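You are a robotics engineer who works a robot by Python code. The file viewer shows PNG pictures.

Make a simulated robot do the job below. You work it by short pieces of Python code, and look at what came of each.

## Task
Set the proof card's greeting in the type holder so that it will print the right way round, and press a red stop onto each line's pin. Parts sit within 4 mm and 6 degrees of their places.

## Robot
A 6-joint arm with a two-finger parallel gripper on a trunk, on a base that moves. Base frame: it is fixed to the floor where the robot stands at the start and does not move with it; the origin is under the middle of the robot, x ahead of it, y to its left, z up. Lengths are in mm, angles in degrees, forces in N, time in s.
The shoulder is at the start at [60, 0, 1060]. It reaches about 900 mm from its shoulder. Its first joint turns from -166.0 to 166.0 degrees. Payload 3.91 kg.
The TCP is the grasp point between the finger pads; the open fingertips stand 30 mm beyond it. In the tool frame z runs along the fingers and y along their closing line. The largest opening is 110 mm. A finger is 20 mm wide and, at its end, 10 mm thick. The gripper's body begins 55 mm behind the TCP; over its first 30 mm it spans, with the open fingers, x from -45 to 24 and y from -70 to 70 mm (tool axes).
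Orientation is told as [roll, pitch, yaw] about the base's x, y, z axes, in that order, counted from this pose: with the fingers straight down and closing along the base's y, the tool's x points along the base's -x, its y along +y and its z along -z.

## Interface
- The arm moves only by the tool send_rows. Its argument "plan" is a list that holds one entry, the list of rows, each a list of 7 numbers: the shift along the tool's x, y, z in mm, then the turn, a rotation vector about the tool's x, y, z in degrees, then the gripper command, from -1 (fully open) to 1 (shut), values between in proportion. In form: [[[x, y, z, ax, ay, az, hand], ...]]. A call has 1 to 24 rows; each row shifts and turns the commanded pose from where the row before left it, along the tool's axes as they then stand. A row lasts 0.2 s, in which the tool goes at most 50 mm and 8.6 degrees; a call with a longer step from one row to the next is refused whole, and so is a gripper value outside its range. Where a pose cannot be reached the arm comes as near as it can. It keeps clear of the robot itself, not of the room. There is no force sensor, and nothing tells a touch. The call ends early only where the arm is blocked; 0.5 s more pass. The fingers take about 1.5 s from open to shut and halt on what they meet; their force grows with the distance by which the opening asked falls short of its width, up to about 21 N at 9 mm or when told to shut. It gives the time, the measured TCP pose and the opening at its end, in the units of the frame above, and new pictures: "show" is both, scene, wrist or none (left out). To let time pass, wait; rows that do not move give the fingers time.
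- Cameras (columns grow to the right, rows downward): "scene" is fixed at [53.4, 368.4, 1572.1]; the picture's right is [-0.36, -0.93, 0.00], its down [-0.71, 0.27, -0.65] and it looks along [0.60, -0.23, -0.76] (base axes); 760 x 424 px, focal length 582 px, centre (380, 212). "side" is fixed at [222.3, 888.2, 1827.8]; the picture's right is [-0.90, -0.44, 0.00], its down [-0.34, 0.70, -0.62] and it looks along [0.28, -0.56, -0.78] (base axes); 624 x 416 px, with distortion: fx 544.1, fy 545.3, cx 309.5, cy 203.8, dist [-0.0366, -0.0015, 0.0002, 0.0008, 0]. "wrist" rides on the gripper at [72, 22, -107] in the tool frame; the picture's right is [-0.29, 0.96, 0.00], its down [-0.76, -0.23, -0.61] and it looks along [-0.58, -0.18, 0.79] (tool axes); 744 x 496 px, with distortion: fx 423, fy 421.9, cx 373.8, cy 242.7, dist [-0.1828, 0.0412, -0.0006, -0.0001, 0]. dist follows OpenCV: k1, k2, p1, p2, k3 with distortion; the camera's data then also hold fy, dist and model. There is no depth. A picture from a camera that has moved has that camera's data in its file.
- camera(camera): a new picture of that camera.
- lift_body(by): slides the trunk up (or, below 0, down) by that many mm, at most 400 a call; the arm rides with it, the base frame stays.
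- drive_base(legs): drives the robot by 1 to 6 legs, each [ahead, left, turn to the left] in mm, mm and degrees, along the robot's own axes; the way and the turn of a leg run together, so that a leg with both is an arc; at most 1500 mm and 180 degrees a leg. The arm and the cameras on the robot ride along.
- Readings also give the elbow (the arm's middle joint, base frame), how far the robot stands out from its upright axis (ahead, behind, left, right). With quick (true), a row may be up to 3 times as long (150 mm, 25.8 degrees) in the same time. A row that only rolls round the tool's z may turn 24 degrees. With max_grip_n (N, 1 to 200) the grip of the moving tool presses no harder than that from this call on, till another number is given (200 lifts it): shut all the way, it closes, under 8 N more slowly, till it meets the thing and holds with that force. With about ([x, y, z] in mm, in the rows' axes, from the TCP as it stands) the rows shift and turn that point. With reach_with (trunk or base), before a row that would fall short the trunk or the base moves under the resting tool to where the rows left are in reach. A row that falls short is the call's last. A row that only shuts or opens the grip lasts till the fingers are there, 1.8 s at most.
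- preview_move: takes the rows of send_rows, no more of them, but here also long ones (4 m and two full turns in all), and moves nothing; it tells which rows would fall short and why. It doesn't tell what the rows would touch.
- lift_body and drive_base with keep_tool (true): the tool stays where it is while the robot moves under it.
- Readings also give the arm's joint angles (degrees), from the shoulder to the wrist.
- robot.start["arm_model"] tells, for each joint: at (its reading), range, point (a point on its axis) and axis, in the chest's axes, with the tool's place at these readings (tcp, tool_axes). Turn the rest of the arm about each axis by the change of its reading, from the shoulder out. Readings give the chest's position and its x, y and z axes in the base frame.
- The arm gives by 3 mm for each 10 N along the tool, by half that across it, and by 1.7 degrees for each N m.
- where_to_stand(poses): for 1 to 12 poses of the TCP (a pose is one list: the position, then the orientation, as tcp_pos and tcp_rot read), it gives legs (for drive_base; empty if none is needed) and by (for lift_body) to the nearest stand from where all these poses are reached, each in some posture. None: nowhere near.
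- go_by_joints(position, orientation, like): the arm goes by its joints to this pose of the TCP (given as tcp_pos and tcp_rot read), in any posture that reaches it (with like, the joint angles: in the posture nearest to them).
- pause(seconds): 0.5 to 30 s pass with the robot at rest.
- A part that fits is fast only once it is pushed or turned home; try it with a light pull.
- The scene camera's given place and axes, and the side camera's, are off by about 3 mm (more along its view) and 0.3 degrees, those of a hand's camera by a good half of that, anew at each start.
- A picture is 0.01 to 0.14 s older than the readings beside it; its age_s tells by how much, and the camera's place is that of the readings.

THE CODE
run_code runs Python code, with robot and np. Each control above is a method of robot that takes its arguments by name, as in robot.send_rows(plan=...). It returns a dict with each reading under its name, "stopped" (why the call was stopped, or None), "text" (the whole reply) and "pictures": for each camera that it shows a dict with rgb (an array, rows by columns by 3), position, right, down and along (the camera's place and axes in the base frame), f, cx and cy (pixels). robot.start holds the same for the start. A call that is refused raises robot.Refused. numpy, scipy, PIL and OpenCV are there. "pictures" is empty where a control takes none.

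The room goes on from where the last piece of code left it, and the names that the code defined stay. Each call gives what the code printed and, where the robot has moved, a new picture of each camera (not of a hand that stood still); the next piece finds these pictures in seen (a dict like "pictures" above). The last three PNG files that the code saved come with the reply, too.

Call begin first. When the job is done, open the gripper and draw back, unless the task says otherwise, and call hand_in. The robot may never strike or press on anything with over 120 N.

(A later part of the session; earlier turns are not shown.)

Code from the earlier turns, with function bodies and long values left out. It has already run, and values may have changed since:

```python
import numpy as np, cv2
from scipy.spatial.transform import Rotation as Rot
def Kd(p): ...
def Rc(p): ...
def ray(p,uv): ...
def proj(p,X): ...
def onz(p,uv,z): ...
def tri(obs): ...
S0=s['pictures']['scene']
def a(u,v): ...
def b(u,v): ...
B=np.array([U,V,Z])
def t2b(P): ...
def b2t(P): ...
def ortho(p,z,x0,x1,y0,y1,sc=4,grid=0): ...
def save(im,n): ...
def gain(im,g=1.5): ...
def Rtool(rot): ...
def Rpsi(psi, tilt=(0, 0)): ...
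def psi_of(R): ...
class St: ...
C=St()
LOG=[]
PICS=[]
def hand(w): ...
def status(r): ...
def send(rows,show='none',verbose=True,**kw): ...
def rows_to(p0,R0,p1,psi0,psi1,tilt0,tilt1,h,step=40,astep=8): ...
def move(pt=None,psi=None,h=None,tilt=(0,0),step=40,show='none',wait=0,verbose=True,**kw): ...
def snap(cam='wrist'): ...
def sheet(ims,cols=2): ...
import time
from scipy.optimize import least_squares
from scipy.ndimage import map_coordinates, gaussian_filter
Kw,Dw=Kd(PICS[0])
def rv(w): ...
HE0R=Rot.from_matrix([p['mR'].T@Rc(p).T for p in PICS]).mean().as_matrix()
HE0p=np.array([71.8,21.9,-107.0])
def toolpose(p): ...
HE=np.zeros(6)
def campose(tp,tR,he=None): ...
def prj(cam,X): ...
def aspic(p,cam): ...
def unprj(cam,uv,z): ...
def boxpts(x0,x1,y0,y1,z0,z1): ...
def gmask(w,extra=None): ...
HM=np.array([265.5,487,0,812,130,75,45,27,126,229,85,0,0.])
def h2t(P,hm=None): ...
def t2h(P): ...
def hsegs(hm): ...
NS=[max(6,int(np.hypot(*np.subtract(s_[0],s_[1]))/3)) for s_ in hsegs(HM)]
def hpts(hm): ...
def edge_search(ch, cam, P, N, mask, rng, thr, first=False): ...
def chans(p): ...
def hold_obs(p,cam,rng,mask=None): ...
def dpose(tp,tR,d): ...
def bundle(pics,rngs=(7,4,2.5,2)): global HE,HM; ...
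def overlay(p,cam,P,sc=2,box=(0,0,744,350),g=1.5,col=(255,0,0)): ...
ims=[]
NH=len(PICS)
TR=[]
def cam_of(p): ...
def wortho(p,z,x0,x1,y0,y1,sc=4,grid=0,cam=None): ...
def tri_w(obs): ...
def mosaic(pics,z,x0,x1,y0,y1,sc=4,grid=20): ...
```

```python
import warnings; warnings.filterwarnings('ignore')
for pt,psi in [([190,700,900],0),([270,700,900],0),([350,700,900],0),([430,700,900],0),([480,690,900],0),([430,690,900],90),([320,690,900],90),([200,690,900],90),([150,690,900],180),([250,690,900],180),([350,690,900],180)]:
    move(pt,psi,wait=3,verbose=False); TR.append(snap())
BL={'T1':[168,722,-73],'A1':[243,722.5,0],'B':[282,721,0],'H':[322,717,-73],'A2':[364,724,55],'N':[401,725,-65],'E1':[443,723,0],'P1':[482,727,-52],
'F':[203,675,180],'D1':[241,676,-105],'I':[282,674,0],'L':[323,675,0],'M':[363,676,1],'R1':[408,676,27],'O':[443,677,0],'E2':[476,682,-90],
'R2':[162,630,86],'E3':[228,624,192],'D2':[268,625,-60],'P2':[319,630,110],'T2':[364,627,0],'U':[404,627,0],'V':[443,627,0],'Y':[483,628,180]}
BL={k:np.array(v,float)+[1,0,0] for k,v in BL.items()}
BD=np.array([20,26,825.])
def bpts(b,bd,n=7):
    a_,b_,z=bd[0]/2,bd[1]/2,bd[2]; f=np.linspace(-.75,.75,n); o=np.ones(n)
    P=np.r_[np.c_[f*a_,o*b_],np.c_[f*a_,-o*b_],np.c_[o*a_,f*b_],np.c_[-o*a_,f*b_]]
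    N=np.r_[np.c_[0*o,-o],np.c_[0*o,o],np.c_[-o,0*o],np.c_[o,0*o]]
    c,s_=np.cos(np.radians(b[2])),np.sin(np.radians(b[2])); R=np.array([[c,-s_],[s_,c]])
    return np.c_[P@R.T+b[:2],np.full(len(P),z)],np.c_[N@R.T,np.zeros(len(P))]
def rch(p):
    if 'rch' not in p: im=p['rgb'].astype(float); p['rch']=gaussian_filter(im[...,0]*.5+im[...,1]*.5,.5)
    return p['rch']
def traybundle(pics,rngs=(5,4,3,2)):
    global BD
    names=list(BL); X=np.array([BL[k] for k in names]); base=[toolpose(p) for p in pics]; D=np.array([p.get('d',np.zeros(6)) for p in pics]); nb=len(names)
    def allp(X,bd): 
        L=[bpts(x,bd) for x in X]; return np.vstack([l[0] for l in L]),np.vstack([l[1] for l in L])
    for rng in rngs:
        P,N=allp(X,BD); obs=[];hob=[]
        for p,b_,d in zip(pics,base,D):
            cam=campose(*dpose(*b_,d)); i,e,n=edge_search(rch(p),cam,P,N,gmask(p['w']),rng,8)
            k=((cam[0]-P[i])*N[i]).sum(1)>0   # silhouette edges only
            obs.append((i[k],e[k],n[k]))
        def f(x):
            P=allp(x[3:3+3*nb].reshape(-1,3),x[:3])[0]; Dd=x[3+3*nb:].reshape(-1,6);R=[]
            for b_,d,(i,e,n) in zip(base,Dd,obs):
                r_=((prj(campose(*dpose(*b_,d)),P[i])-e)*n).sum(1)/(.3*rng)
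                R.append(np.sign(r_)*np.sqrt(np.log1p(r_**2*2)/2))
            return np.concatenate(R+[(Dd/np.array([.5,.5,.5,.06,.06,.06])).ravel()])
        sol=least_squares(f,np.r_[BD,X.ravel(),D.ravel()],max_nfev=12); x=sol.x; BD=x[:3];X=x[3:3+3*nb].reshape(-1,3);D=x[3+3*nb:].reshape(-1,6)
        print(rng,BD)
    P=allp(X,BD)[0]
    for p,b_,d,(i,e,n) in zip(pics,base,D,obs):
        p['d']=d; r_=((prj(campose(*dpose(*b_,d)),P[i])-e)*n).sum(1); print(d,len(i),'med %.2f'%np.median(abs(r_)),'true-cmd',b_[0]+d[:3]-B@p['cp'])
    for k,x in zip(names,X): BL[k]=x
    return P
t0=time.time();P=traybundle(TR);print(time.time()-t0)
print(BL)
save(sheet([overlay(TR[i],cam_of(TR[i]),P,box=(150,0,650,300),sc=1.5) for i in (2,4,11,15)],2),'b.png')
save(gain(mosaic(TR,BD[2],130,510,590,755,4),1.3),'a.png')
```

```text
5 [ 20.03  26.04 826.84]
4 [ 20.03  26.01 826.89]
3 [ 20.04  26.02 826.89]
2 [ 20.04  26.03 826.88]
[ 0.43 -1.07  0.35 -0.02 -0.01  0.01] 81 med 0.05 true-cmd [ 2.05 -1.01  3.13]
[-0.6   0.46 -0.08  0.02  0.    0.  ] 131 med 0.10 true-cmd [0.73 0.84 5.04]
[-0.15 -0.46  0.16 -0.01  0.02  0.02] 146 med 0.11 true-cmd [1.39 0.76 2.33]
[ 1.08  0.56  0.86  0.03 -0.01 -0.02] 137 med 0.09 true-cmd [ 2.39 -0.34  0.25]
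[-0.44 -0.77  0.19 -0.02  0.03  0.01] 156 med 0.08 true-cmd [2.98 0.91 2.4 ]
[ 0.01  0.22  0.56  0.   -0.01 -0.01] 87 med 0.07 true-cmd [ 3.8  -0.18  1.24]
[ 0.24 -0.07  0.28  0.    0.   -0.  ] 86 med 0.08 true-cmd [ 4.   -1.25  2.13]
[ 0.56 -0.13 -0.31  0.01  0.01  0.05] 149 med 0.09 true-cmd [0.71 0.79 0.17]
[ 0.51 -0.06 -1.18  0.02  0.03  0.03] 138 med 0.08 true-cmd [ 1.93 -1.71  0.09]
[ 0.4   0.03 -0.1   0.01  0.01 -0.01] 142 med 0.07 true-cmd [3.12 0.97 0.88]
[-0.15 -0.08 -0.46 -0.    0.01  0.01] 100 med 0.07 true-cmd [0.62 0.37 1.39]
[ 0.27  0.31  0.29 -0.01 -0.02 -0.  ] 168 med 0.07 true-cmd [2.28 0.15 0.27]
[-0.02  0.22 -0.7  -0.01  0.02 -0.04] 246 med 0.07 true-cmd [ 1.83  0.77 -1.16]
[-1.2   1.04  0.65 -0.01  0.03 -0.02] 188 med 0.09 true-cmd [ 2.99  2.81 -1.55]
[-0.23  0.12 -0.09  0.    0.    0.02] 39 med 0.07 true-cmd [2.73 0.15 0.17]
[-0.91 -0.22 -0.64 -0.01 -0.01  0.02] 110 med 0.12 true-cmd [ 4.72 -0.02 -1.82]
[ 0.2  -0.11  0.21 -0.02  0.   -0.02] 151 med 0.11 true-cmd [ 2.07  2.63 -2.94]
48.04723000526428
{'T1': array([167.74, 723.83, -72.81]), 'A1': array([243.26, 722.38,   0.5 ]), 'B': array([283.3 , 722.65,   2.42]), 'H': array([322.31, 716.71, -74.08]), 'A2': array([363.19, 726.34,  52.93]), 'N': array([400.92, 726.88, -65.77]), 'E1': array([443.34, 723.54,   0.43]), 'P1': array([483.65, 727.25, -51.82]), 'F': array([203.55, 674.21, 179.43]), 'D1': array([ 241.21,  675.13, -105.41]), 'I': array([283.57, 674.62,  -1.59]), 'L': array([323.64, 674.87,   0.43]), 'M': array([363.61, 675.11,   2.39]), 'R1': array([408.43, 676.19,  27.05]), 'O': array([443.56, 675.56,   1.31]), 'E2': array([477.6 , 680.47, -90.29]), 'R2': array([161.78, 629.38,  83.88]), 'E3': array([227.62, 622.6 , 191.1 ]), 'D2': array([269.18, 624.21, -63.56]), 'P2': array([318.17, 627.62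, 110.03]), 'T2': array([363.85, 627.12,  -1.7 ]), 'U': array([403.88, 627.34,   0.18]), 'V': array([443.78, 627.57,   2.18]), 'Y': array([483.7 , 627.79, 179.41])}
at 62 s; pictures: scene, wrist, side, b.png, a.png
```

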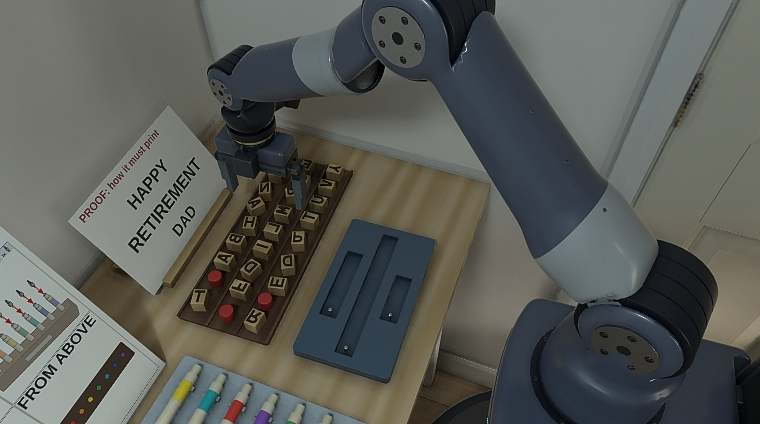

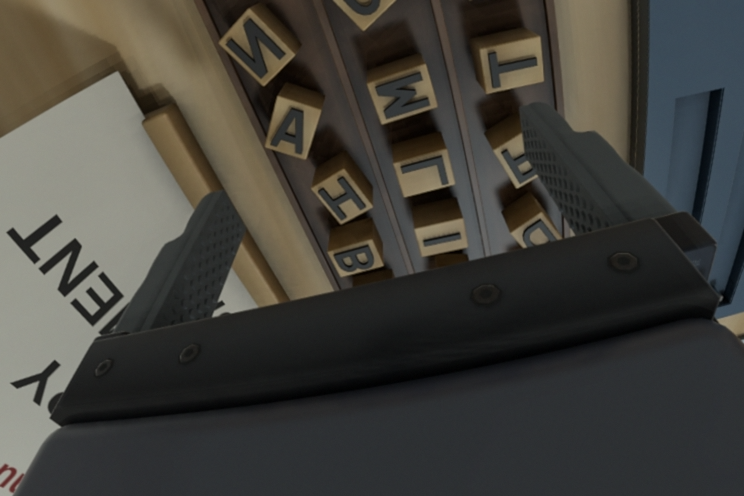

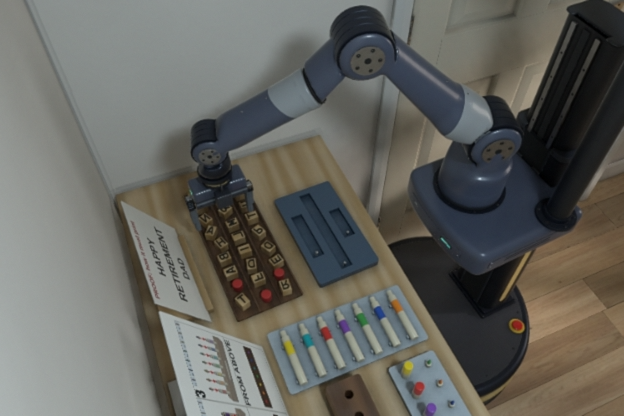

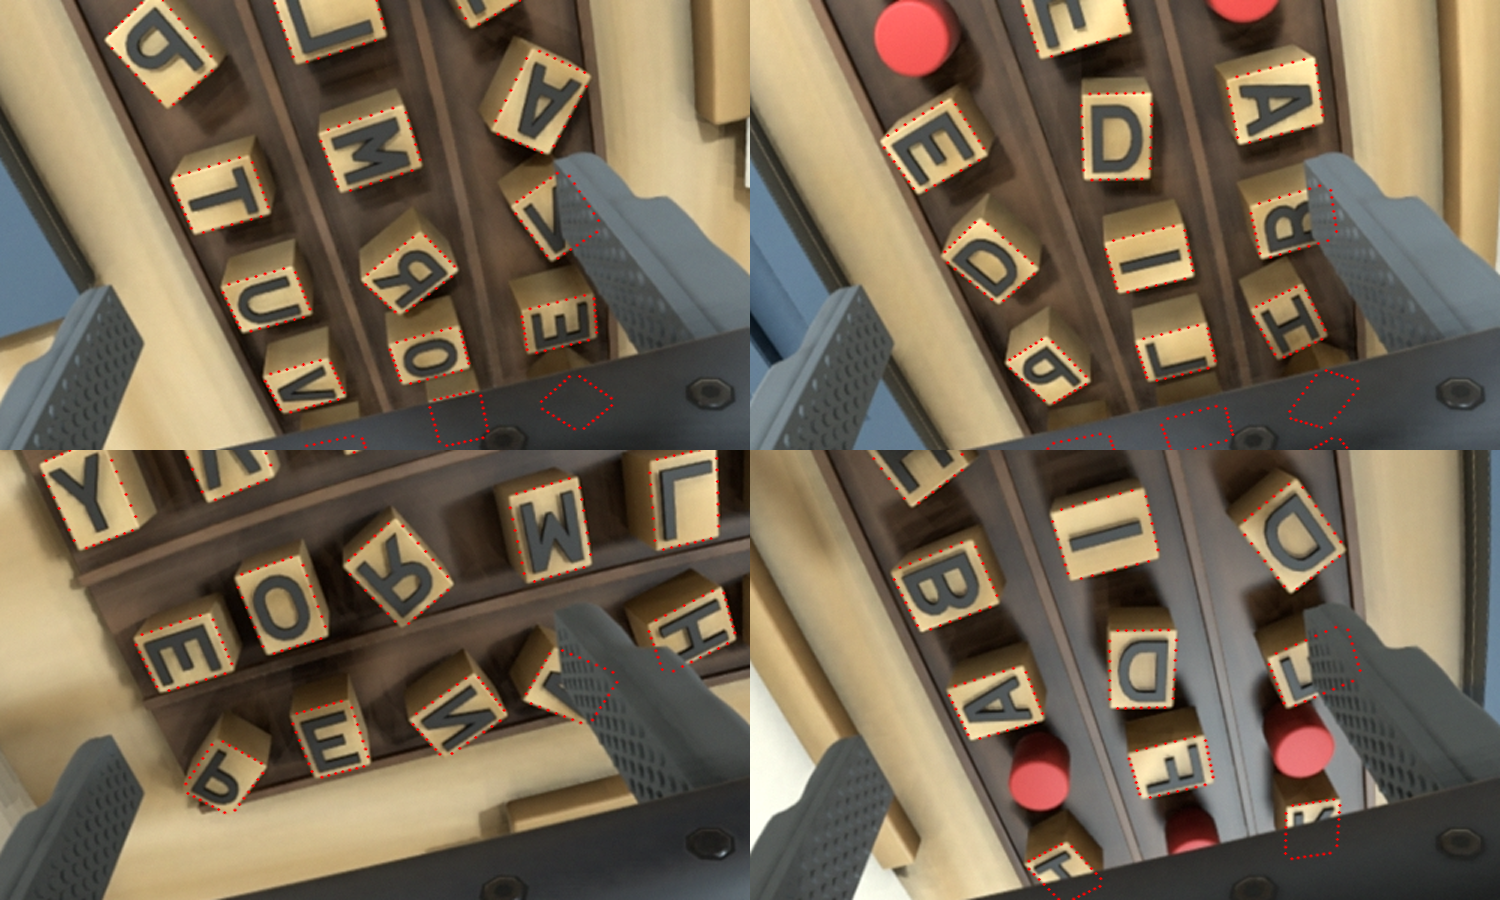

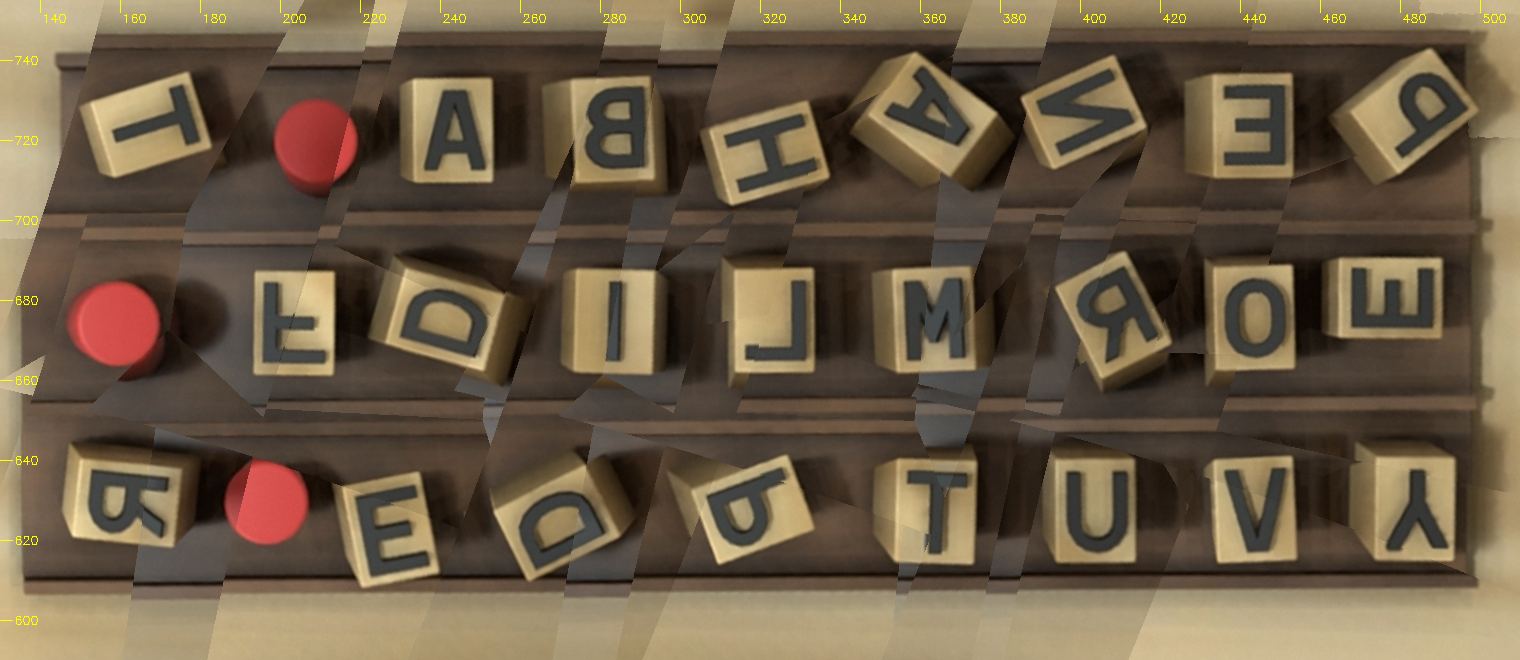

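```python
def upright(p,b,z,half=18,sc=4,cam=None):
    cam=cam_of(p) if cam is None else cam
    g=(np.arange(2*half*sc)+.5)/sc-half; X,Y=np.meshgrid(g,-g); P=np.c_[X.ravel(),Y.ravel(),0*X.ravel()]@rv([0,0,b[2]]).T+[b[0],b[1],z]
    uv=prj(cam,P).astype(np.float32)
    return cv2.remap(np.ascontiguousarray(p['rgb']),uv[:,0].reshape(X.shape),uv[:,1].reshape(X.shape),cv2.INTER_CUBIC)
def visible(p,P):
    uv=prj(cam_of(p),P); return map_coordinates(gmask(p['w']),[uv[:,1],uv[:,0]],order=0).min()>0
def bestpic(b,pics):
    c=[(np.linalg.norm(cam_of(p)[0][:2]-b[:2]),i) for i,p in enumerate(pics) if visible(p,bpts(b,BD)[0])]; return pics[min(c)[1]]
LINES=[['H','A1','P2','P1','Y'],['R1','E1','T2','I','R2','E3','M','E2','N','T1'],['D1','A2','D2']]
ims=[]
for L in LINES:
    row=[gain(upright(bestpic(BL[k],TR),BL[k],BD[2]),1.3) for k in L[::-1]]; ims+=[row[0]*0]*(10-len(L))+row
o=sheet(ims,10); save(np.vstack([o,o[:,::-1]]),'a.png')
# block bottom height
for zb in np.arange(796,812,1.):
    tot=[]
    for p in TR:
        cam=cam_of(p);m=gmask(p['w'])
        for k,b_ in BL.items():
            P,N=bpts(b_,[20,26,zb],3); s_=((cam[0]-P)*N).sum(1)<-40
            if not s_.any(): continue
            u1=prj(cam,P[s_]+[0,0,.8]);u0=prj(cam,P[s_]-[0,0,.8]); ok=map_coordinates(m,[u1[:,1],u1[:,0]],order=0)>0
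            tot+=list((map_coordinates(rch(p),[u1[:,1],u1[:,0]],order=1)-map_coordinates(rch(p),[u0[:,1],u0[:,0]],order=1))[ok])
    t2=[]
    P,N,Kk=hpts(HM); P[:,2]=zb
    for p in PICS[:NH]:
        cam=cam_of(p);m=gmask(p['w']); s_=(Kk==0)&(((cam[0]-P)*N).sum(1)<-40)
        u1=prj(cam,P[s_]+[0,0,.8]);u0=prj(cam,P[s_]-[0,0,.8]); ok=map_coordinates(m,[u1[:,1],u1[:,0]],order=0)>0
        t2+=list((map_coordinates(chans(p)[0],[u1[:,1],u1[:,0]],order=1)-map_coordinates(chans(p)[0],[u0[:,1],u0[:,0]],order=1))[ok])
    print(zb,np.median(tot).round(1),np.mean(t2).round(1))
def crop(p,X,half=30,sc=5,g=1.6,cam=None):
    u_,v_=np.round(prj(cam_of(p) if cam is None else cam,X)[0]).astype(int); im=cv2.copyMakeBorder(np.ascontiguousarray(p['rgb']),300,300,300,300,0)
    return cv2.resize(gain(im[v_-half+300:v_+half+300,u_-half+300:u_+half+300],g),None,fx=sc,fy=sc,interpolation=cv2.INTER_CUBIC)
save(sheet([crop(PICS[i],h2t([-50,44,-5])) for i in (1,3,4,5,6)]+[crop(TR[i],[197,629,815],40,3.75) for i in (4,5,6,13,15)],5),'b.png')
```

```text
796.0 -0.6 -2.0
797.0 -0.7 -2.3
798.0 -0.7 -2.6
799.0 -0.8 -2.8
800.0 -0.9 -2.8
801.0 -0.9 -2.7
802.0 -0.8 -2.5
803.0 -0.5 -2.3
804.0 0.8 -2.4
805.0 4.3 -3.2
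806.0 7.0 -5.5
807.0 6.8 -9.1
808.0 4.2 -11.3
809.0 2.3 -9.2
810.0 1.8 -4.4
811.0 1.8 -0.6
at 62 s; pictures: a.png, b.png
```

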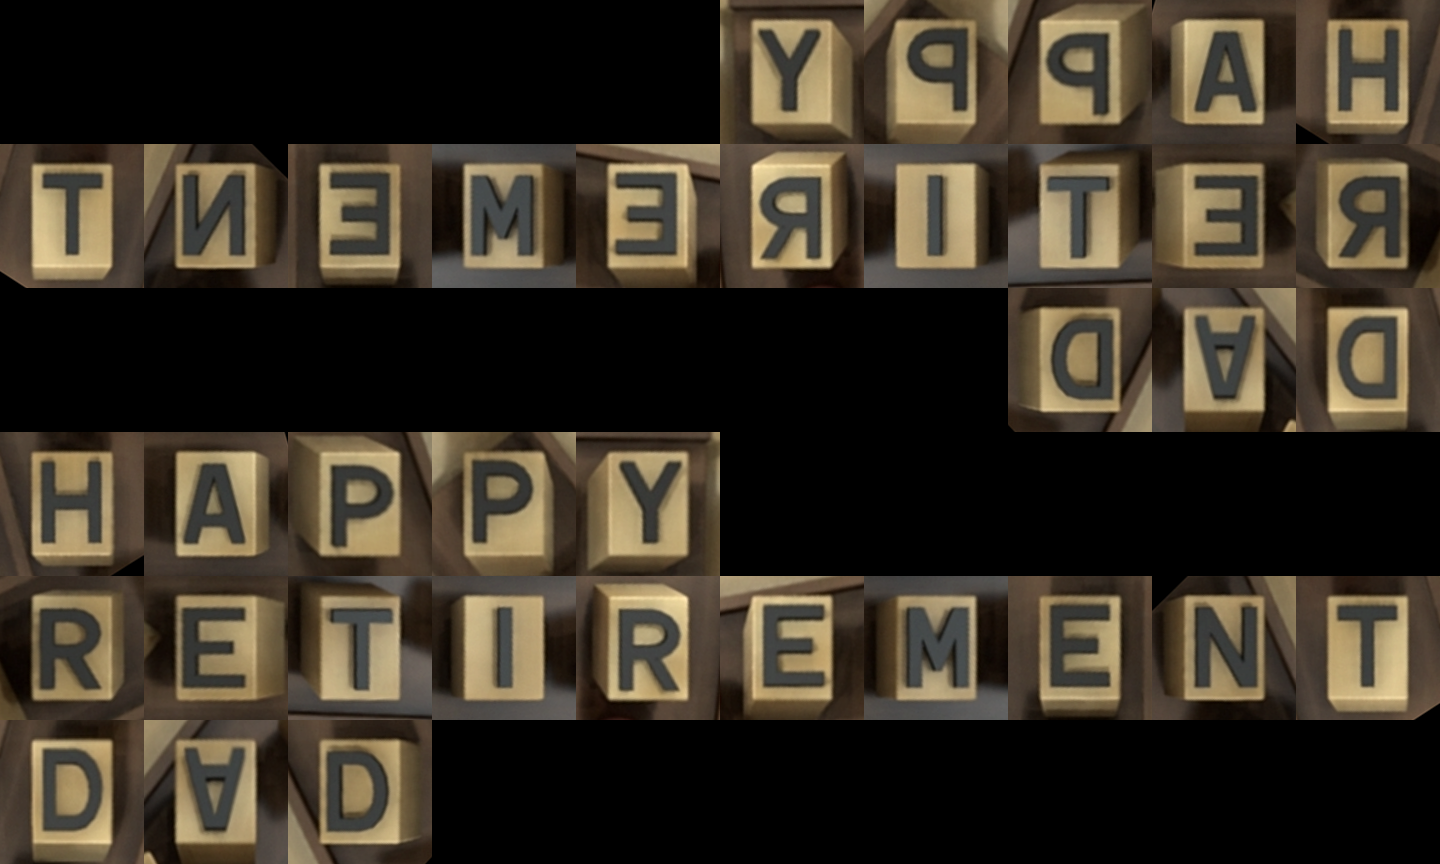

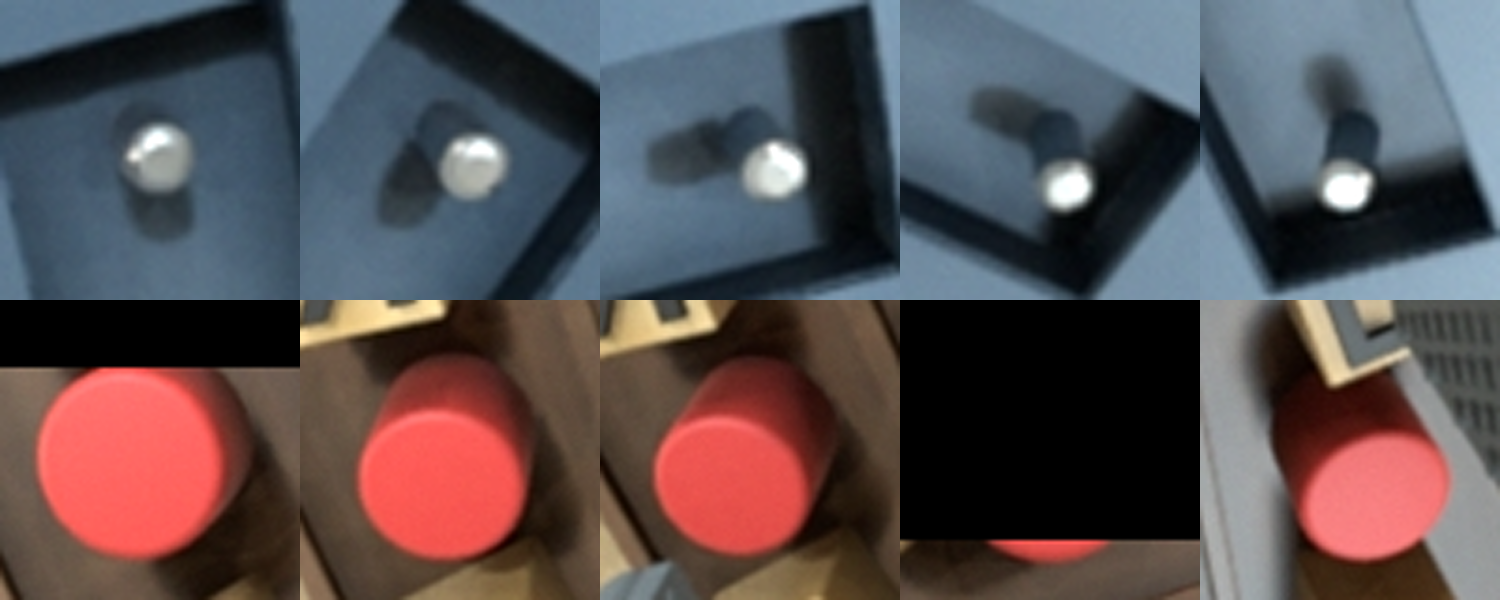

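```python
BL['A2'][2]-=180
PIN=[]
for g in ([-50.5,43.9,0],[-101.5,0,0],[-30.5,-43.9,0]):
    obs=[]
    for p in PICS[:NH]:
        X=h2t(g)
        if not visible(p,X+np.array([[-4,-4,0],[4,4,0],[4,-4,0],[-4,4,0]])): continue
        u_,v_=np.round(prj(cam_of(p),X)[0]).astype(int)
        if v_<12: continue
        w_=p['rgb'][v_-11:v_+12,u_-11:u_+12].astype(float); a_=w_[...,0]-.45*w_[...,2]; bg=np.median(a_)
        m=a_>bg+.35*(np.percentile(a_,92)-bg); yy,xx=np.nonzero(m); obs.append((p,(u_-11+xx.mean(),v_-11+yy.mean())))
    X,e=tri_w(obs); PIN.append(t2h(X)); print(t2h(X),np.array(e).tolist())
def red(p):
    if 'red' not in p: im=p['rgb'].astype(float); p['red']=gaussian_filter(im[...,0]-im[...,1],.5)
    return p['red']
AN=np.radians(np.arange(0,360,10))
def cpts(c,r_,z): n=np.c_[np.cos(AN),np.sin(AN),0*AN]; return n*r_+[c[0],c[1],z],-n
ST={}
for k,c in (('S1',(208.5,719.5)),('S2',(159,674.3)),('S3',(197,629.3))):
    x=np.array([c[0],c[1],10.5,826.5])
    for rng in (5,3,2):
        obs=[]
        for p in TR:
            cam=cam_of(p);P,N=cpts(x[:2],x[2],x[3]); i,e,n=edge_search(red(p),cam,P,N,gmask(p['w']),rng,8); s_=((cam[0]-P[i])*N[i]).sum(1)>5; obs.append((cam,i[s_],e[s_],n[s_]))
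        sol=least_squares(lambda x:np.concatenate([((prj(cam,cpts(x[:2],x[2],x[3])[0][i])-e)*n).sum(1) for cam,i,e,n in obs]),x,loss='cauchy',f_scale=.4);x=sol.x
    print(k,x,len(sol.fun),np.median(abs(sol.fun))); ST[k]=x
def rect(c,ang,x0,x1,y0,y1): return (np.array([[x0,y0,0],[x1,y0,0],[x1,y1,0],[x0,y1,0]],float)@rv([0,0,ang]).T)[:,:2]+np.array(c[:2])
def dens(P,n=15): return np.vstack([P[i]+(P[(i+1)%len(P)]-P[i])*np.linspace(0,1,n)[:,None] for i in range(len(P))])
def pdist(A_,B_):
    Bc=B_.astype(np.float32).reshape(-1,1,2);Ac=A_.astype(np.float32).reshape(-1,1,2)
    return -max(max(cv2.pointPolygonTest(Bc,(float(x),float(y)),True) for x,y in dens(A_)),max(cv2.pointPolygonTest(Ac,(float(x),float(y)),True) for x,y in B_))
def shape(k): return rect(BL[k],BL[k][2],-10,10,-13,13) if k in BL else cpts(ST[k][:2],10.5,0)[0][:,:2]
def clear(k,gone,w=32,ang=None):
    c=BL[k] if k in BL else ST[k]; ang=c[2] if ang is None else ang
    res=[]
    for s_ in(-1,1):
        F=rect(c,ang,-10,10,s_*w/2,s_*(w/2+11))
        res.append(min((round(pdist(F,shape(j)),1),j) for j in list(BL)+list(ST) if j!=k and j not in gone and np.linalg.norm(shape(j).mean(0)-c[:2])<70+1e3*0) if any(j!=k and j not in gone and np.linalg.norm(shape(j).mean(0)-c[:2])<70 for j in list(BL)+list(ST)) else (99,''))
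    return res
for k in sum(LINES,[]): print(k,BL[k],clear(k,[]))
for k in ST: print(k,clear(k,[],28,0))
```

```text
[-50.83  44.08   0.74] [[0.1, 0.3], [0.0, 0.0], [-0.3, 0.3], [-0.2, -0.3], [0.5, 0.1], [0.0, 0.1], [-0.5, 0.6], [-0.2, -0.6], [0.3, -0.1], [-0.1, -0.0]]
[-101.05    0.07   -1.37] [[-1.0, -0.2], [0.2, 2.3], [-2.5, -1.2], [0.3, -0.3]]
[-30.63 -43.87   0.94] [[0.3, -0.0], [-0.2, 0.4], [0.3, -0.0], [0.1, -0.3], [-0.1, 0.2], [0.3, -0.5], [0.2, 0.0], [0.1, -0.1]]
S1 [208.93 719.85  10.45 826.14] 95 0.0840522264075781
S2 [159.55 673.95  10.46 825.99] 84 0.09037111760654779
S3 [196.53 629.12  10.45 826.14] 84 0.12220093643431942
H [322.31 716.71 -74.08] [(0.1, 'B'), (-0.9, 'A2')]
A1 [243.26 722.38   0.5 ] [(7.4, 'D1'), (19.9, 'B')]
P2 [318.17 627.62 110.03] [(6.9, 'T2'), (6.2, 'D2')]
P1 [483.65 727.25 -51.82] [(2.9, 'E1'), (37.8, 'E1')]
Y [483.7  627.79 179.41] [(15.6, 'E2'), (19.5, 'V')]
R1 [408.43 676.19  27.05] [(6.3, 'O'), (11.8, 'N')]
E1 [443.34 723.54   0.43] [(7.8, 'O'), (18.8, 'P1')]
T2 [363.85 627.12  -1.7 ] [(20.8, 'U'), (7.3, 'M')]
I [283.57 674.62  -1.59] [(8.9, 'D2'), (7.4, 'B')]
R2 [161.78 629.38  83.88] [(-2.9, 'S3'), (24.8, 'S2')]
E3 [227.62 622.6  191.1 ] [(9.1, 'S3'), (19.5, 'D2')]
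M [363.61 675.11   2.39] [(7.3, 'T2'), (8.2, 'A2')]
E2 [477.6  680.47 -90.29] [(-3.1, 'O'), (25.2, 'P1')]
N [400.92 726.88 -65.77] [(-5.0, 'A2'), (3.6, 'E1')]
T1 [167.74 723.83 -72.81] [(24.7, 'S2'), (2.2, 'S1')]
D1 [ 241.21  675.13 -105.41] [(-1.0, 'F'), (3.8, 'I')]
A2 [ 363.19  726.34 -127.07] [(5.9, 'H'), (-0.1, 'N')]
D2 [269.18 624.21 -63.56] [(2.4, 'E3'), (6.2, 'P2')]
S1 [(7.6, 'F'), (14.2, 'A1')]
S2 [(8.2, 'R2'), (11.5, 'T1')]
S3 [(12.1, 'E3'), (7.1, 'F')]
at 62 s; pictures: none, as the robot has not moved
```

```python
INTRAY=set(BL); SET={}   # SET: blocks in the holder, table-frame (u,v,phi)
ZT=BD[2]; ZS=ZT+1.3
def occl(p,cam,held=None):
    m=gmask(p['w'],held)
    for k,b_ in SET.items():
        P=boxpts(-11.5,11.5,-14.5,14.5,HM[3],ZS+3)@rv([0,0,b_[2]]).T+[b_[0],b_[1],0]
        c=(P-cam[0])@cam[1]
        if (c[:,2]>1).all() and (np.hypot(c[:,0],c[:,1])<1.5*c[:,2]).all(): cv2.fillConvexPoly(m,cv2.convexHull(prj(cam,P).astype(np.int32)),0)
    return m
def locate(p,held=None,skip=(),rngs=(5,3,2,2)):
    b_=toolpose(p); d=np.zeros(6); names=[k for k in INTRAY if k not in skip]
    L=[bpts(BL[k],BD) for k in names]; PB=np.vstack([l[0] for l in L]); NB=np.vstack([l[1] for l in L]); PH=hpts(HM)[0]
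    gm=gmask(p['w'],held)
    for rng in rngs:
        cam=campose(*dpose(*b_,d)); i,e,n=hold_obs(p,cam,rng,occl(p,cam,held))
        i2,e2,n2=edge_search(rch(p),cam,PB,NB,gm,rng,8); k=((cam[0]-PB[i2])*NB[i2]).sum(1)>0
        P=np.vstack([PH[i],PB[i2[k]]]);E=np.vstack([e,e2[k]]);N=np.vstack([n,n2[k]])
        def f(d):
            r_=((prj(campose(*dpose(*b_,d)),P)-E)*N).sum(1)/(.3*rng)
            return np.r_[np.sign(r_)*np.sqrt(np.log1p(r_**2*2)/2),d/np.array([.6,.6,.6,.07,.07,.07])]
        sol=least_squares(f,d); d=sol.x
    p['d']=d; r_=((prj(campose(*dpose(*b_,d)),P)-E)*N).sum(1)
    p['fit']=(len(i),int(k.sum()),round(float(np.median(abs(r_))),2) if len(r_) else -1); p['sd']=np.sqrt(np.diag(np.linalg.inv(sol.jac.T@sol.jac)))[:3]
    p['tp'],p['tR']=dpose(*b_,d); return p['tp'],p['tR']
def rerr(tR,psi): return Rot.from_matrix(tR@(B@Rpsi(psi)).T).as_rotvec(degrees=True)
move([350,600,900],0,verbose=False)
move([310,531,870],0,h=hand(34),wait=6)
def probe(tag=''):
    p=snap(); tp,tR=locate(p); print(tag,'cmd',b2t(C.p),'true-cmd',tp-b2t(C.p),rerr(tR,C.psi),'read-true',b2t(p['mp'])-tp,p['fit'],p['sd']); return p
probe(); robot.pause(seconds=1); probe('1s'); robot.pause(seconds=2); p=probe('3s')
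for d in ([0,.5,0],[0,.5,0],[0,1,0],[0,1,0],[0,-.5,0],[0,-.5,0],[0,-1,0],[0,-1,0],[1,0,0],[1,0,0],[1,0,0],[-1,0,0],[-1,0,0],[-1,0,0],[0,0,-3],[0,0,-3],[0,0,3],[0,0,3]):
    move(b2t(C.p)+d,verbose=False,wait=1); p=probe()
```

```text
tcp [312.83 532.3  870.9 ] psi -0.2 | err [2.83 1.3  0.9 ] rot [-0.3 -0.1 -0.2] | w 33.7 q [19.4, 39.9, 0.0, 102.0, -0.2, 38.2, 72.0] 
 cmd [310. 531. 870.] true-cmd [ 3.45  2.1  -1.92] [-0.2  -0.16 -0.19] read-true [-0.62 -0.8   2.82] (24, 48, 0.27) [0.18 0.12 0.12]
1s cmd [310. 531. 870.] true-cmd [ 3.4   2.06 -1.82] [-0.2  -0.16 -0.19] read-true [-0.57 -0.76  2.72] (22, 49, 0.27) [0.18 0.12 0.13]
3s cmd [310. 531. 870.] true-cmd [ 3.39  2.04 -1.83] [-0.2  -0.16 -0.18] read-true [-0.56 -0.75  2.73] (22, 49, 0.28) [0.18 0.12 0.13]
 cmd [310.  531.5 870. ] true-cmd [ 3.42  1.58 -1.86] [-0.2  -0.16 -0.19] read-true [-0.59 -0.78  2.76] (22, 48, 0.27) [0.18 0.12 0.13]
 cmd [310. 532. 870.] true-cmd [ 3.55  1.68 -1.66] [-0.19 -0.19 -0.16] read-true [-0.8  -0.81  3.06] (28, 47, 0.3) [0.18 0.12 0.12]
 cmd [310. 533. 870.] true-cmd [ 3.3   1.28 -0.79] [-0.21 -0.17 -0.14] read-true [-0.3  -0.44  2.79] (24, 48, 0.31) [0.18 0.12 0.12]
 cmd [310. 534. 870.] true-cmd [ 3.11  0.91 -1.23] [-0.16 -0.19 -0.16] read-true [-0.18 -0.35  1.93] (27, 49, 0.27) [0.18 0.11 0.12]
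 cmd [310.  533.5 870. ] true-cmd [ 3.2   1.41 -1.48] [-0.15 -0.19 -0.16] read-true [-0.28 -0.49  2.08] (27, 49, 0.32) [0.18 0.12 0.12]
 cmd [310. 533. 870.] true-cmd [ 3.53  1.09 -1.94] [-0.2  -0.11 -0.16] read-true [-0.64 -1.23  1.44] (26, 48, 0.32) [0.18 0.12 0.12]
 cmd [310. 532. 870.] true-cmd [ 4.05  1.2  -1.46] [-0.2  -0.12 -0.17] read-true [-0.42 -0.77  1.76] (26, 48, 0.35) [0.19 0.12 0.12]
 cmd [310. 531. 870.] true-cmd [ 2.58  0.04 -0.28] [-0.26 -0.06 -0.16] read-true [ 0.44 -1.68  1.28] (0, 49, 0.07) [0.18 0.16 0.3 ]
 cmd [311. 531. 870.] true-cmd [ 2.91  0.33 -1.67] [-0.21 -0.09 -0.19] read-true [-0.16 -1.13  2.17] (26, 45, 0.3) [0.19 0.12 0.12]
 cmd [312. 531. 870.] true-cmd [ 2.67  0.44 -1.28] [-0.18 -0.11 -0.23] read-true [-1.05 -1.07  1.88] (25, 45, 0.32) [0.19 0.12 0.12]
 cmd [313. 531. 870.] true-cmd [ 3.1   0.43 -2.06] [-0.21 -0.16 -0.19] read-true [-1.36 -0.54  1.96] (30, 43, 0.37) [0.19 0.12 0.12]
 cmd [312. 531. 870.] true-cmd [ 3.99  0.43 -1.9 ] [-0.21 -0.16 -0.19] read-true [-1.39 -0.53  1.8 ] (28, 43, 0.33) [0.19 0.12 0.12]
 cmd [311. 531. 870.] true-cmd [ 2.82  0.51 -1.99] [-0.23 -0.13 -0.2 ] read-true [-0.97  0.29  2.39] (25, 44, 0.33) [0.19 0.12 0.12]
 cmd [310. 531. 870.] true-cmd [ 2.72 -0.71  0.4 ] [-0.32 -0.09 -0.17] read-true [-0.56 -0.34  0.3 ] (0, 44, 0.09) [0.19 0.17 0.32]
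 cmd [310. 531. 867.] true-cmd [ 3.38  1.48 -1.4 ] [-0.19 -0.17 -0.18] read-true [-1.53 -0.72  1.7 ] (27, 43, 0.34) [0.19 0.12 0.12]
 cmd [310. 531. 864.] true-cmd [2.71 0.74 0.56] [-0.29 -0.07 -0.13] read-true [ 0.28  0.04 -0.16] (0, 36, 0.06) [0.19 0.18 0.32]
 cmd [310. 531. 867.] true-cmd [2.91 0.88 0.02] [-0.31 -0.06 -0.1 ] read-true [-0.15 -0.29  0.28] (0, 43, 0.08) [0.18 0.17 0.31]
 cmd [310. 531. 870.] true-cmd [ 3.52  1.77 -0.84] [-0.25 -0.11 -0.19] read-true [ 0.18 -2.34  0.94] (27, 48, 0.34) [0.18 0.12 0.12]
at 82 s; pictures: scene, wrist, side
```

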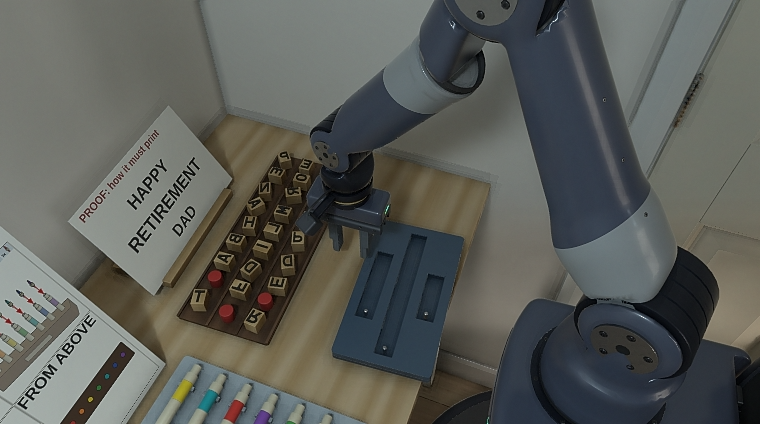

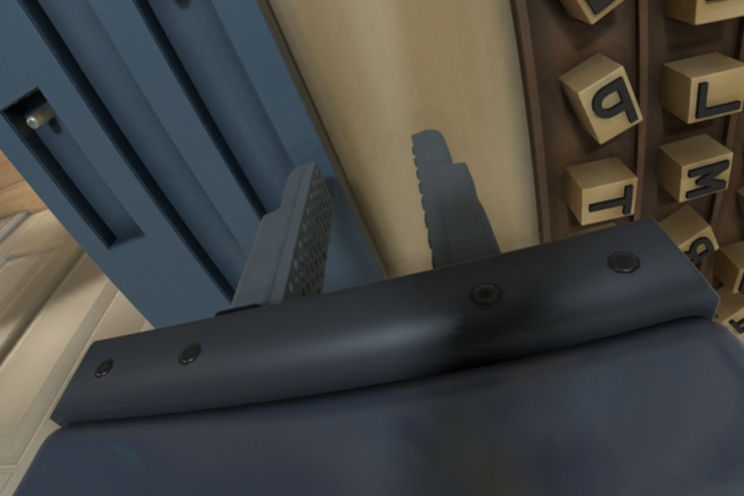

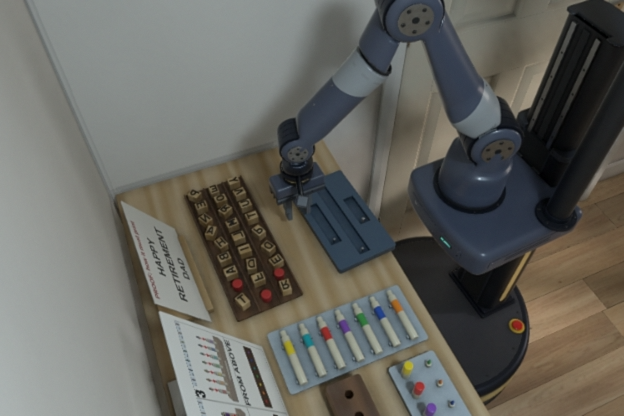

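```python
S1_=seen['scene'];D1_=seen['side']
save(np.vstack([gain(ortho(S0,812,60,560,330,770,2,20)),gain(ortho(S1_,812,60,560,330,770,2,20))]),'a.png')
p0=PICS[NH+len(TR)]
save(sheet([gain(p0['rgb'][:340]),gain(PICS[-1]['rgb'][:340])]),'b.png')
for l in LOG[-26:-16]: print(b2t(l[0]),b2t(l[2]),l[4])
```

```text
[430. 690. 900.] [431.9  690.35 900.  ] [25.5, 58.1, 0.0, 57.2, -0.4, 64.7, -24.3]
[320. 690. 900.] [322.24 690.85 899.  ] [14.9, 53.3, 0.0, 67.2, -0.5, 59.5, -13.6]
[200. 690. 900.] [204.16 690.97 897.9 ] [2.5, 51.6, 0.0, 70.8, -0.4, 57.8, -1.2]
[150. 690. 900.] [153.5  689.32 900.5 ] [-2.9, 51.0, 0.0, 71.5, -0.4, 57.2, -86.0]
[250. 690. 900.] [255.31 690.57 898.9 ] [8.1, 51.6, 0.0, 70.9, -0.3, 57.3, -97.0]
[350. 690. 900.] [351.91 691.72 897.  ] [18.1, 54.8, 0.0, 64.7, -0.1, 60.5, -107.1]
[350. 600. 900.] [352.76 598.99 900.6 ] [21.4, 43.8, 0.0, 85.8, -0.1, 50.4, 69.6]
[310. 531. 870.] [312.83 532.3  870.9 ] [19.4, 39.9, 0.0, 102.0, -0.2, 38.2, 72.0]
[310.  531.5 870. ] [312.83 532.3  870.9 ] [19.4, 39.9, 0.0, 102.0, -0.2, 38.2, 72.0]
[310. 532. 870.] [312.75 532.87 871.4 ] [19.3, 39.9, 0.0, 101.9, -0.2, 38.4, 72.0]
at 82 s; pictures: a.png, b.png
```

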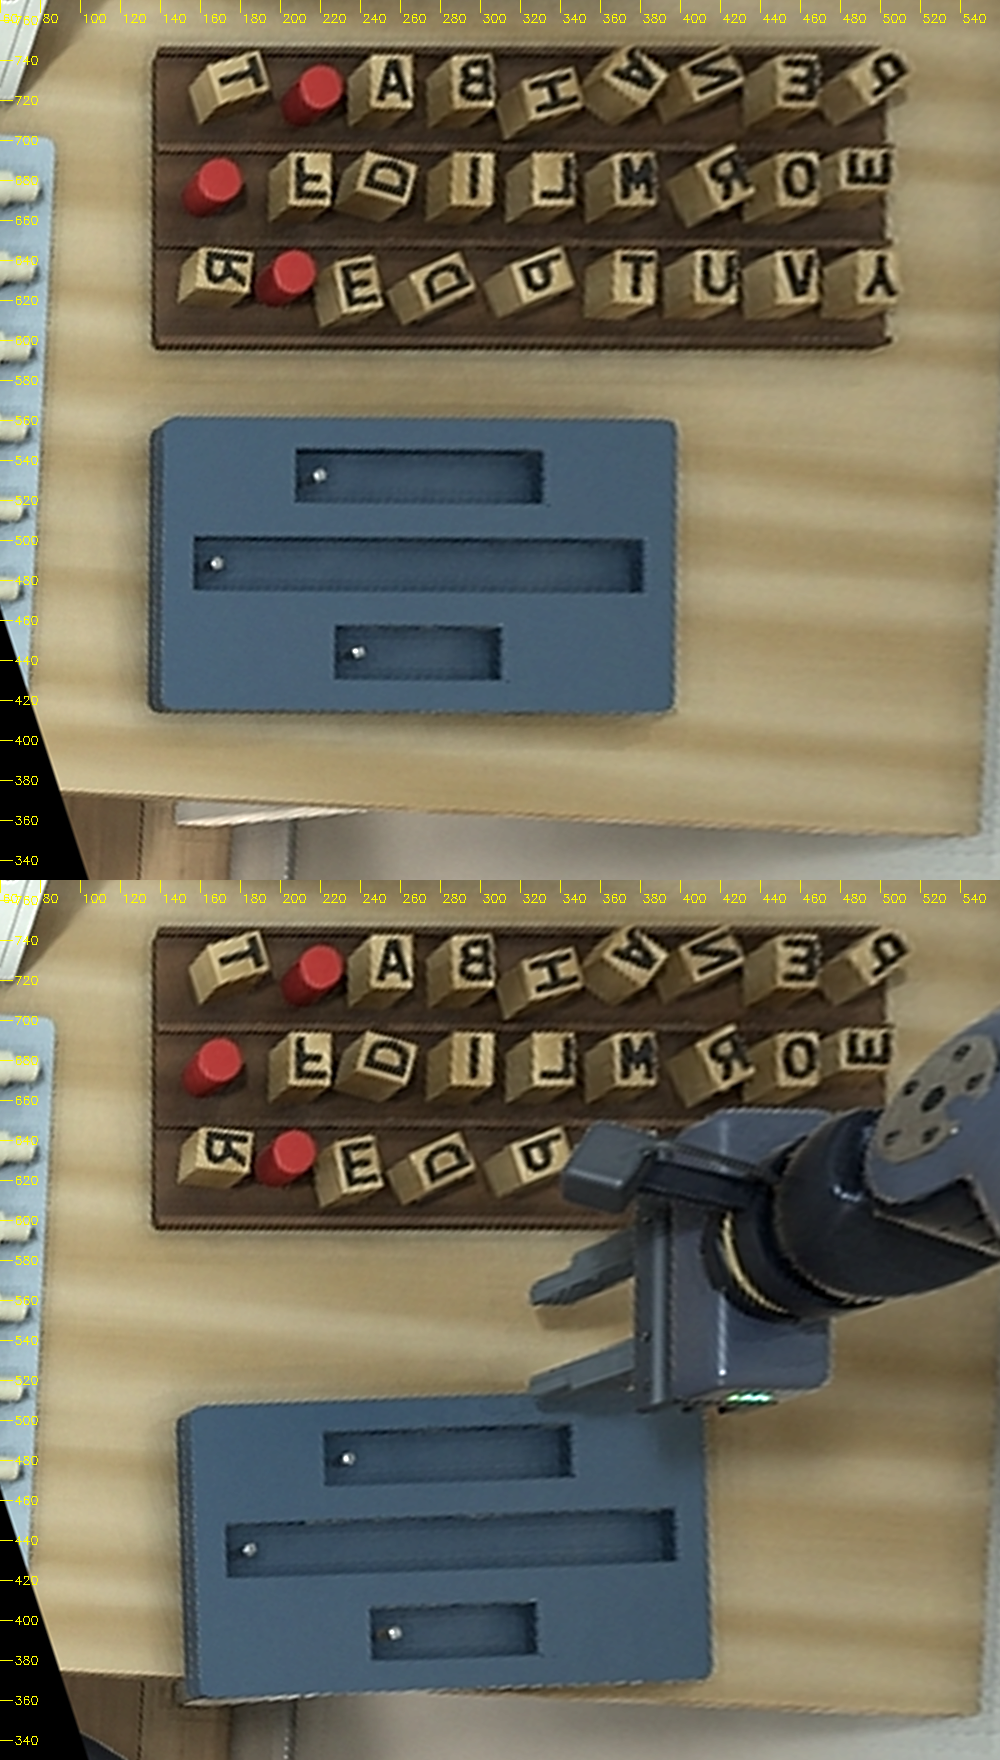

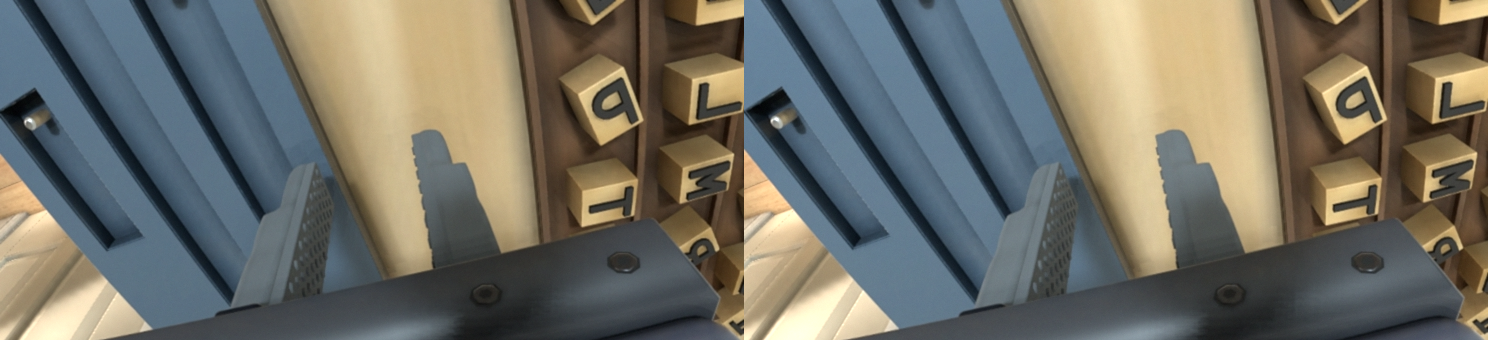

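```python
HM_old=HM.copy()
def refit_holder(pics,rngs=(12,8,5,3,2),held=None,verbose=True):
    global HM
    base=[toolpose(p) for p in pics]; D=np.zeros((len(pics),6)); old=HM.copy()
    for rng in rngs:
        obs=[]
        for p,b_,d in zip(pics,base,D):
            cam=campose(*dpose(*b_,d)); obs.append(hold_obs(p,cam,rng,occl(p,cam,held)))
        def f(x):
            hm=HM.copy();hm[:3]=x[:3];Dd=x[3:].reshape(-1,6);P=hpts(hm)[0];R=[]
            for b_,d,(i,e,n) in zip(base,Dd,obs):
                r_=((prj(campose(*dpose(*b_,d)),P[i])-e)*n).sum(1)/(.3*rng)
                R.append(np.sign(r_)*np.sqrt(np.log1p(r_**2*2)/2))
            return np.concatenate(R+[(Dd/np.array([.5,.5,.5,.06,.06,.06])).ravel()])
        sol=least_squares(f,np.r_[HM[:3],D.ravel()],max_nfev=30); prev=HM.copy(); HM=HM.copy();HM[:3]=sol.x[:3];D=sol.x[3:].reshape(-1,6)
        for k in SET:
            q=(np.r_[SET[k][:2],0]-[prev[0],prev[1],0])@rv([0,0,prev[2]]); SET[k]=np.r_[h2t(q)[:2],SET[k][2]+HM[2]-prev[2]]
    P=hpts(HM)[0]; print('holder',HM[:4],'change',(HM-old)[:3])
    for p,b_,d,(i,e,n) in zip(pics,base,D,obs):
        p['d']=d; r_=((prj(campose(*dpose(*b_,d)),P[i])-e)*n).sum(1)
        if verbose: print(d,len(i),'med %.2f'%np.median(abs(r_)),'true-cmd',b_[0]+d[:3]-B@p['cp'])
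HM=HM.copy();HM[:3]=[281,437,2]
move([310,531,910],0,verbose=False)
HP=[]
for pt,psi in [([340,440,910],0),([260,430,910],0),([220,430,930],0),([280,465,910],90)]:
    move(pt,psi,h=hand(100),wait=3,verbose=False); HP.append(snap())
refit_holder(HP)
save(sheet([overlay(p,cam_of(p),hpts(HM)[0],sc=1) for p in HP]),'a.png')
# table height: holder's lower edge
p=p0; cam=cam_of(TR[2]); 
save(sheet([gain(wortho(TR[2],z,300,380,540,620,5,10),1.5) for z in (800,803)]),'b.png')
```

```text
holder [281.92 437.56   2.44 818.03] change [0.92 0.56 0.44]
[-0.85 -0.4   0.52  0.01 -0.02 -0.01] 239 med 0.11 true-cmd [ 4.5  -1.33 -0.24]
[ 0.2  -0.06  0.41  0.01 -0.04  0.01] 298 med 0.15 true-cmd [4.52 0.07 0.77]
[ 0.43  0.03  0.58  0.03 -0.06  0.03] 313 med 0.22 true-cmd [ 4.37 -1.44  0.99]
[ 0.23  0.44 -0.28 -0.01  0.   -0.02] 322 med 0.12 true-cmd [0.59 0.19 0.23]
at 90 s; pictures: scene, wrist, side, a.png, b.png
```

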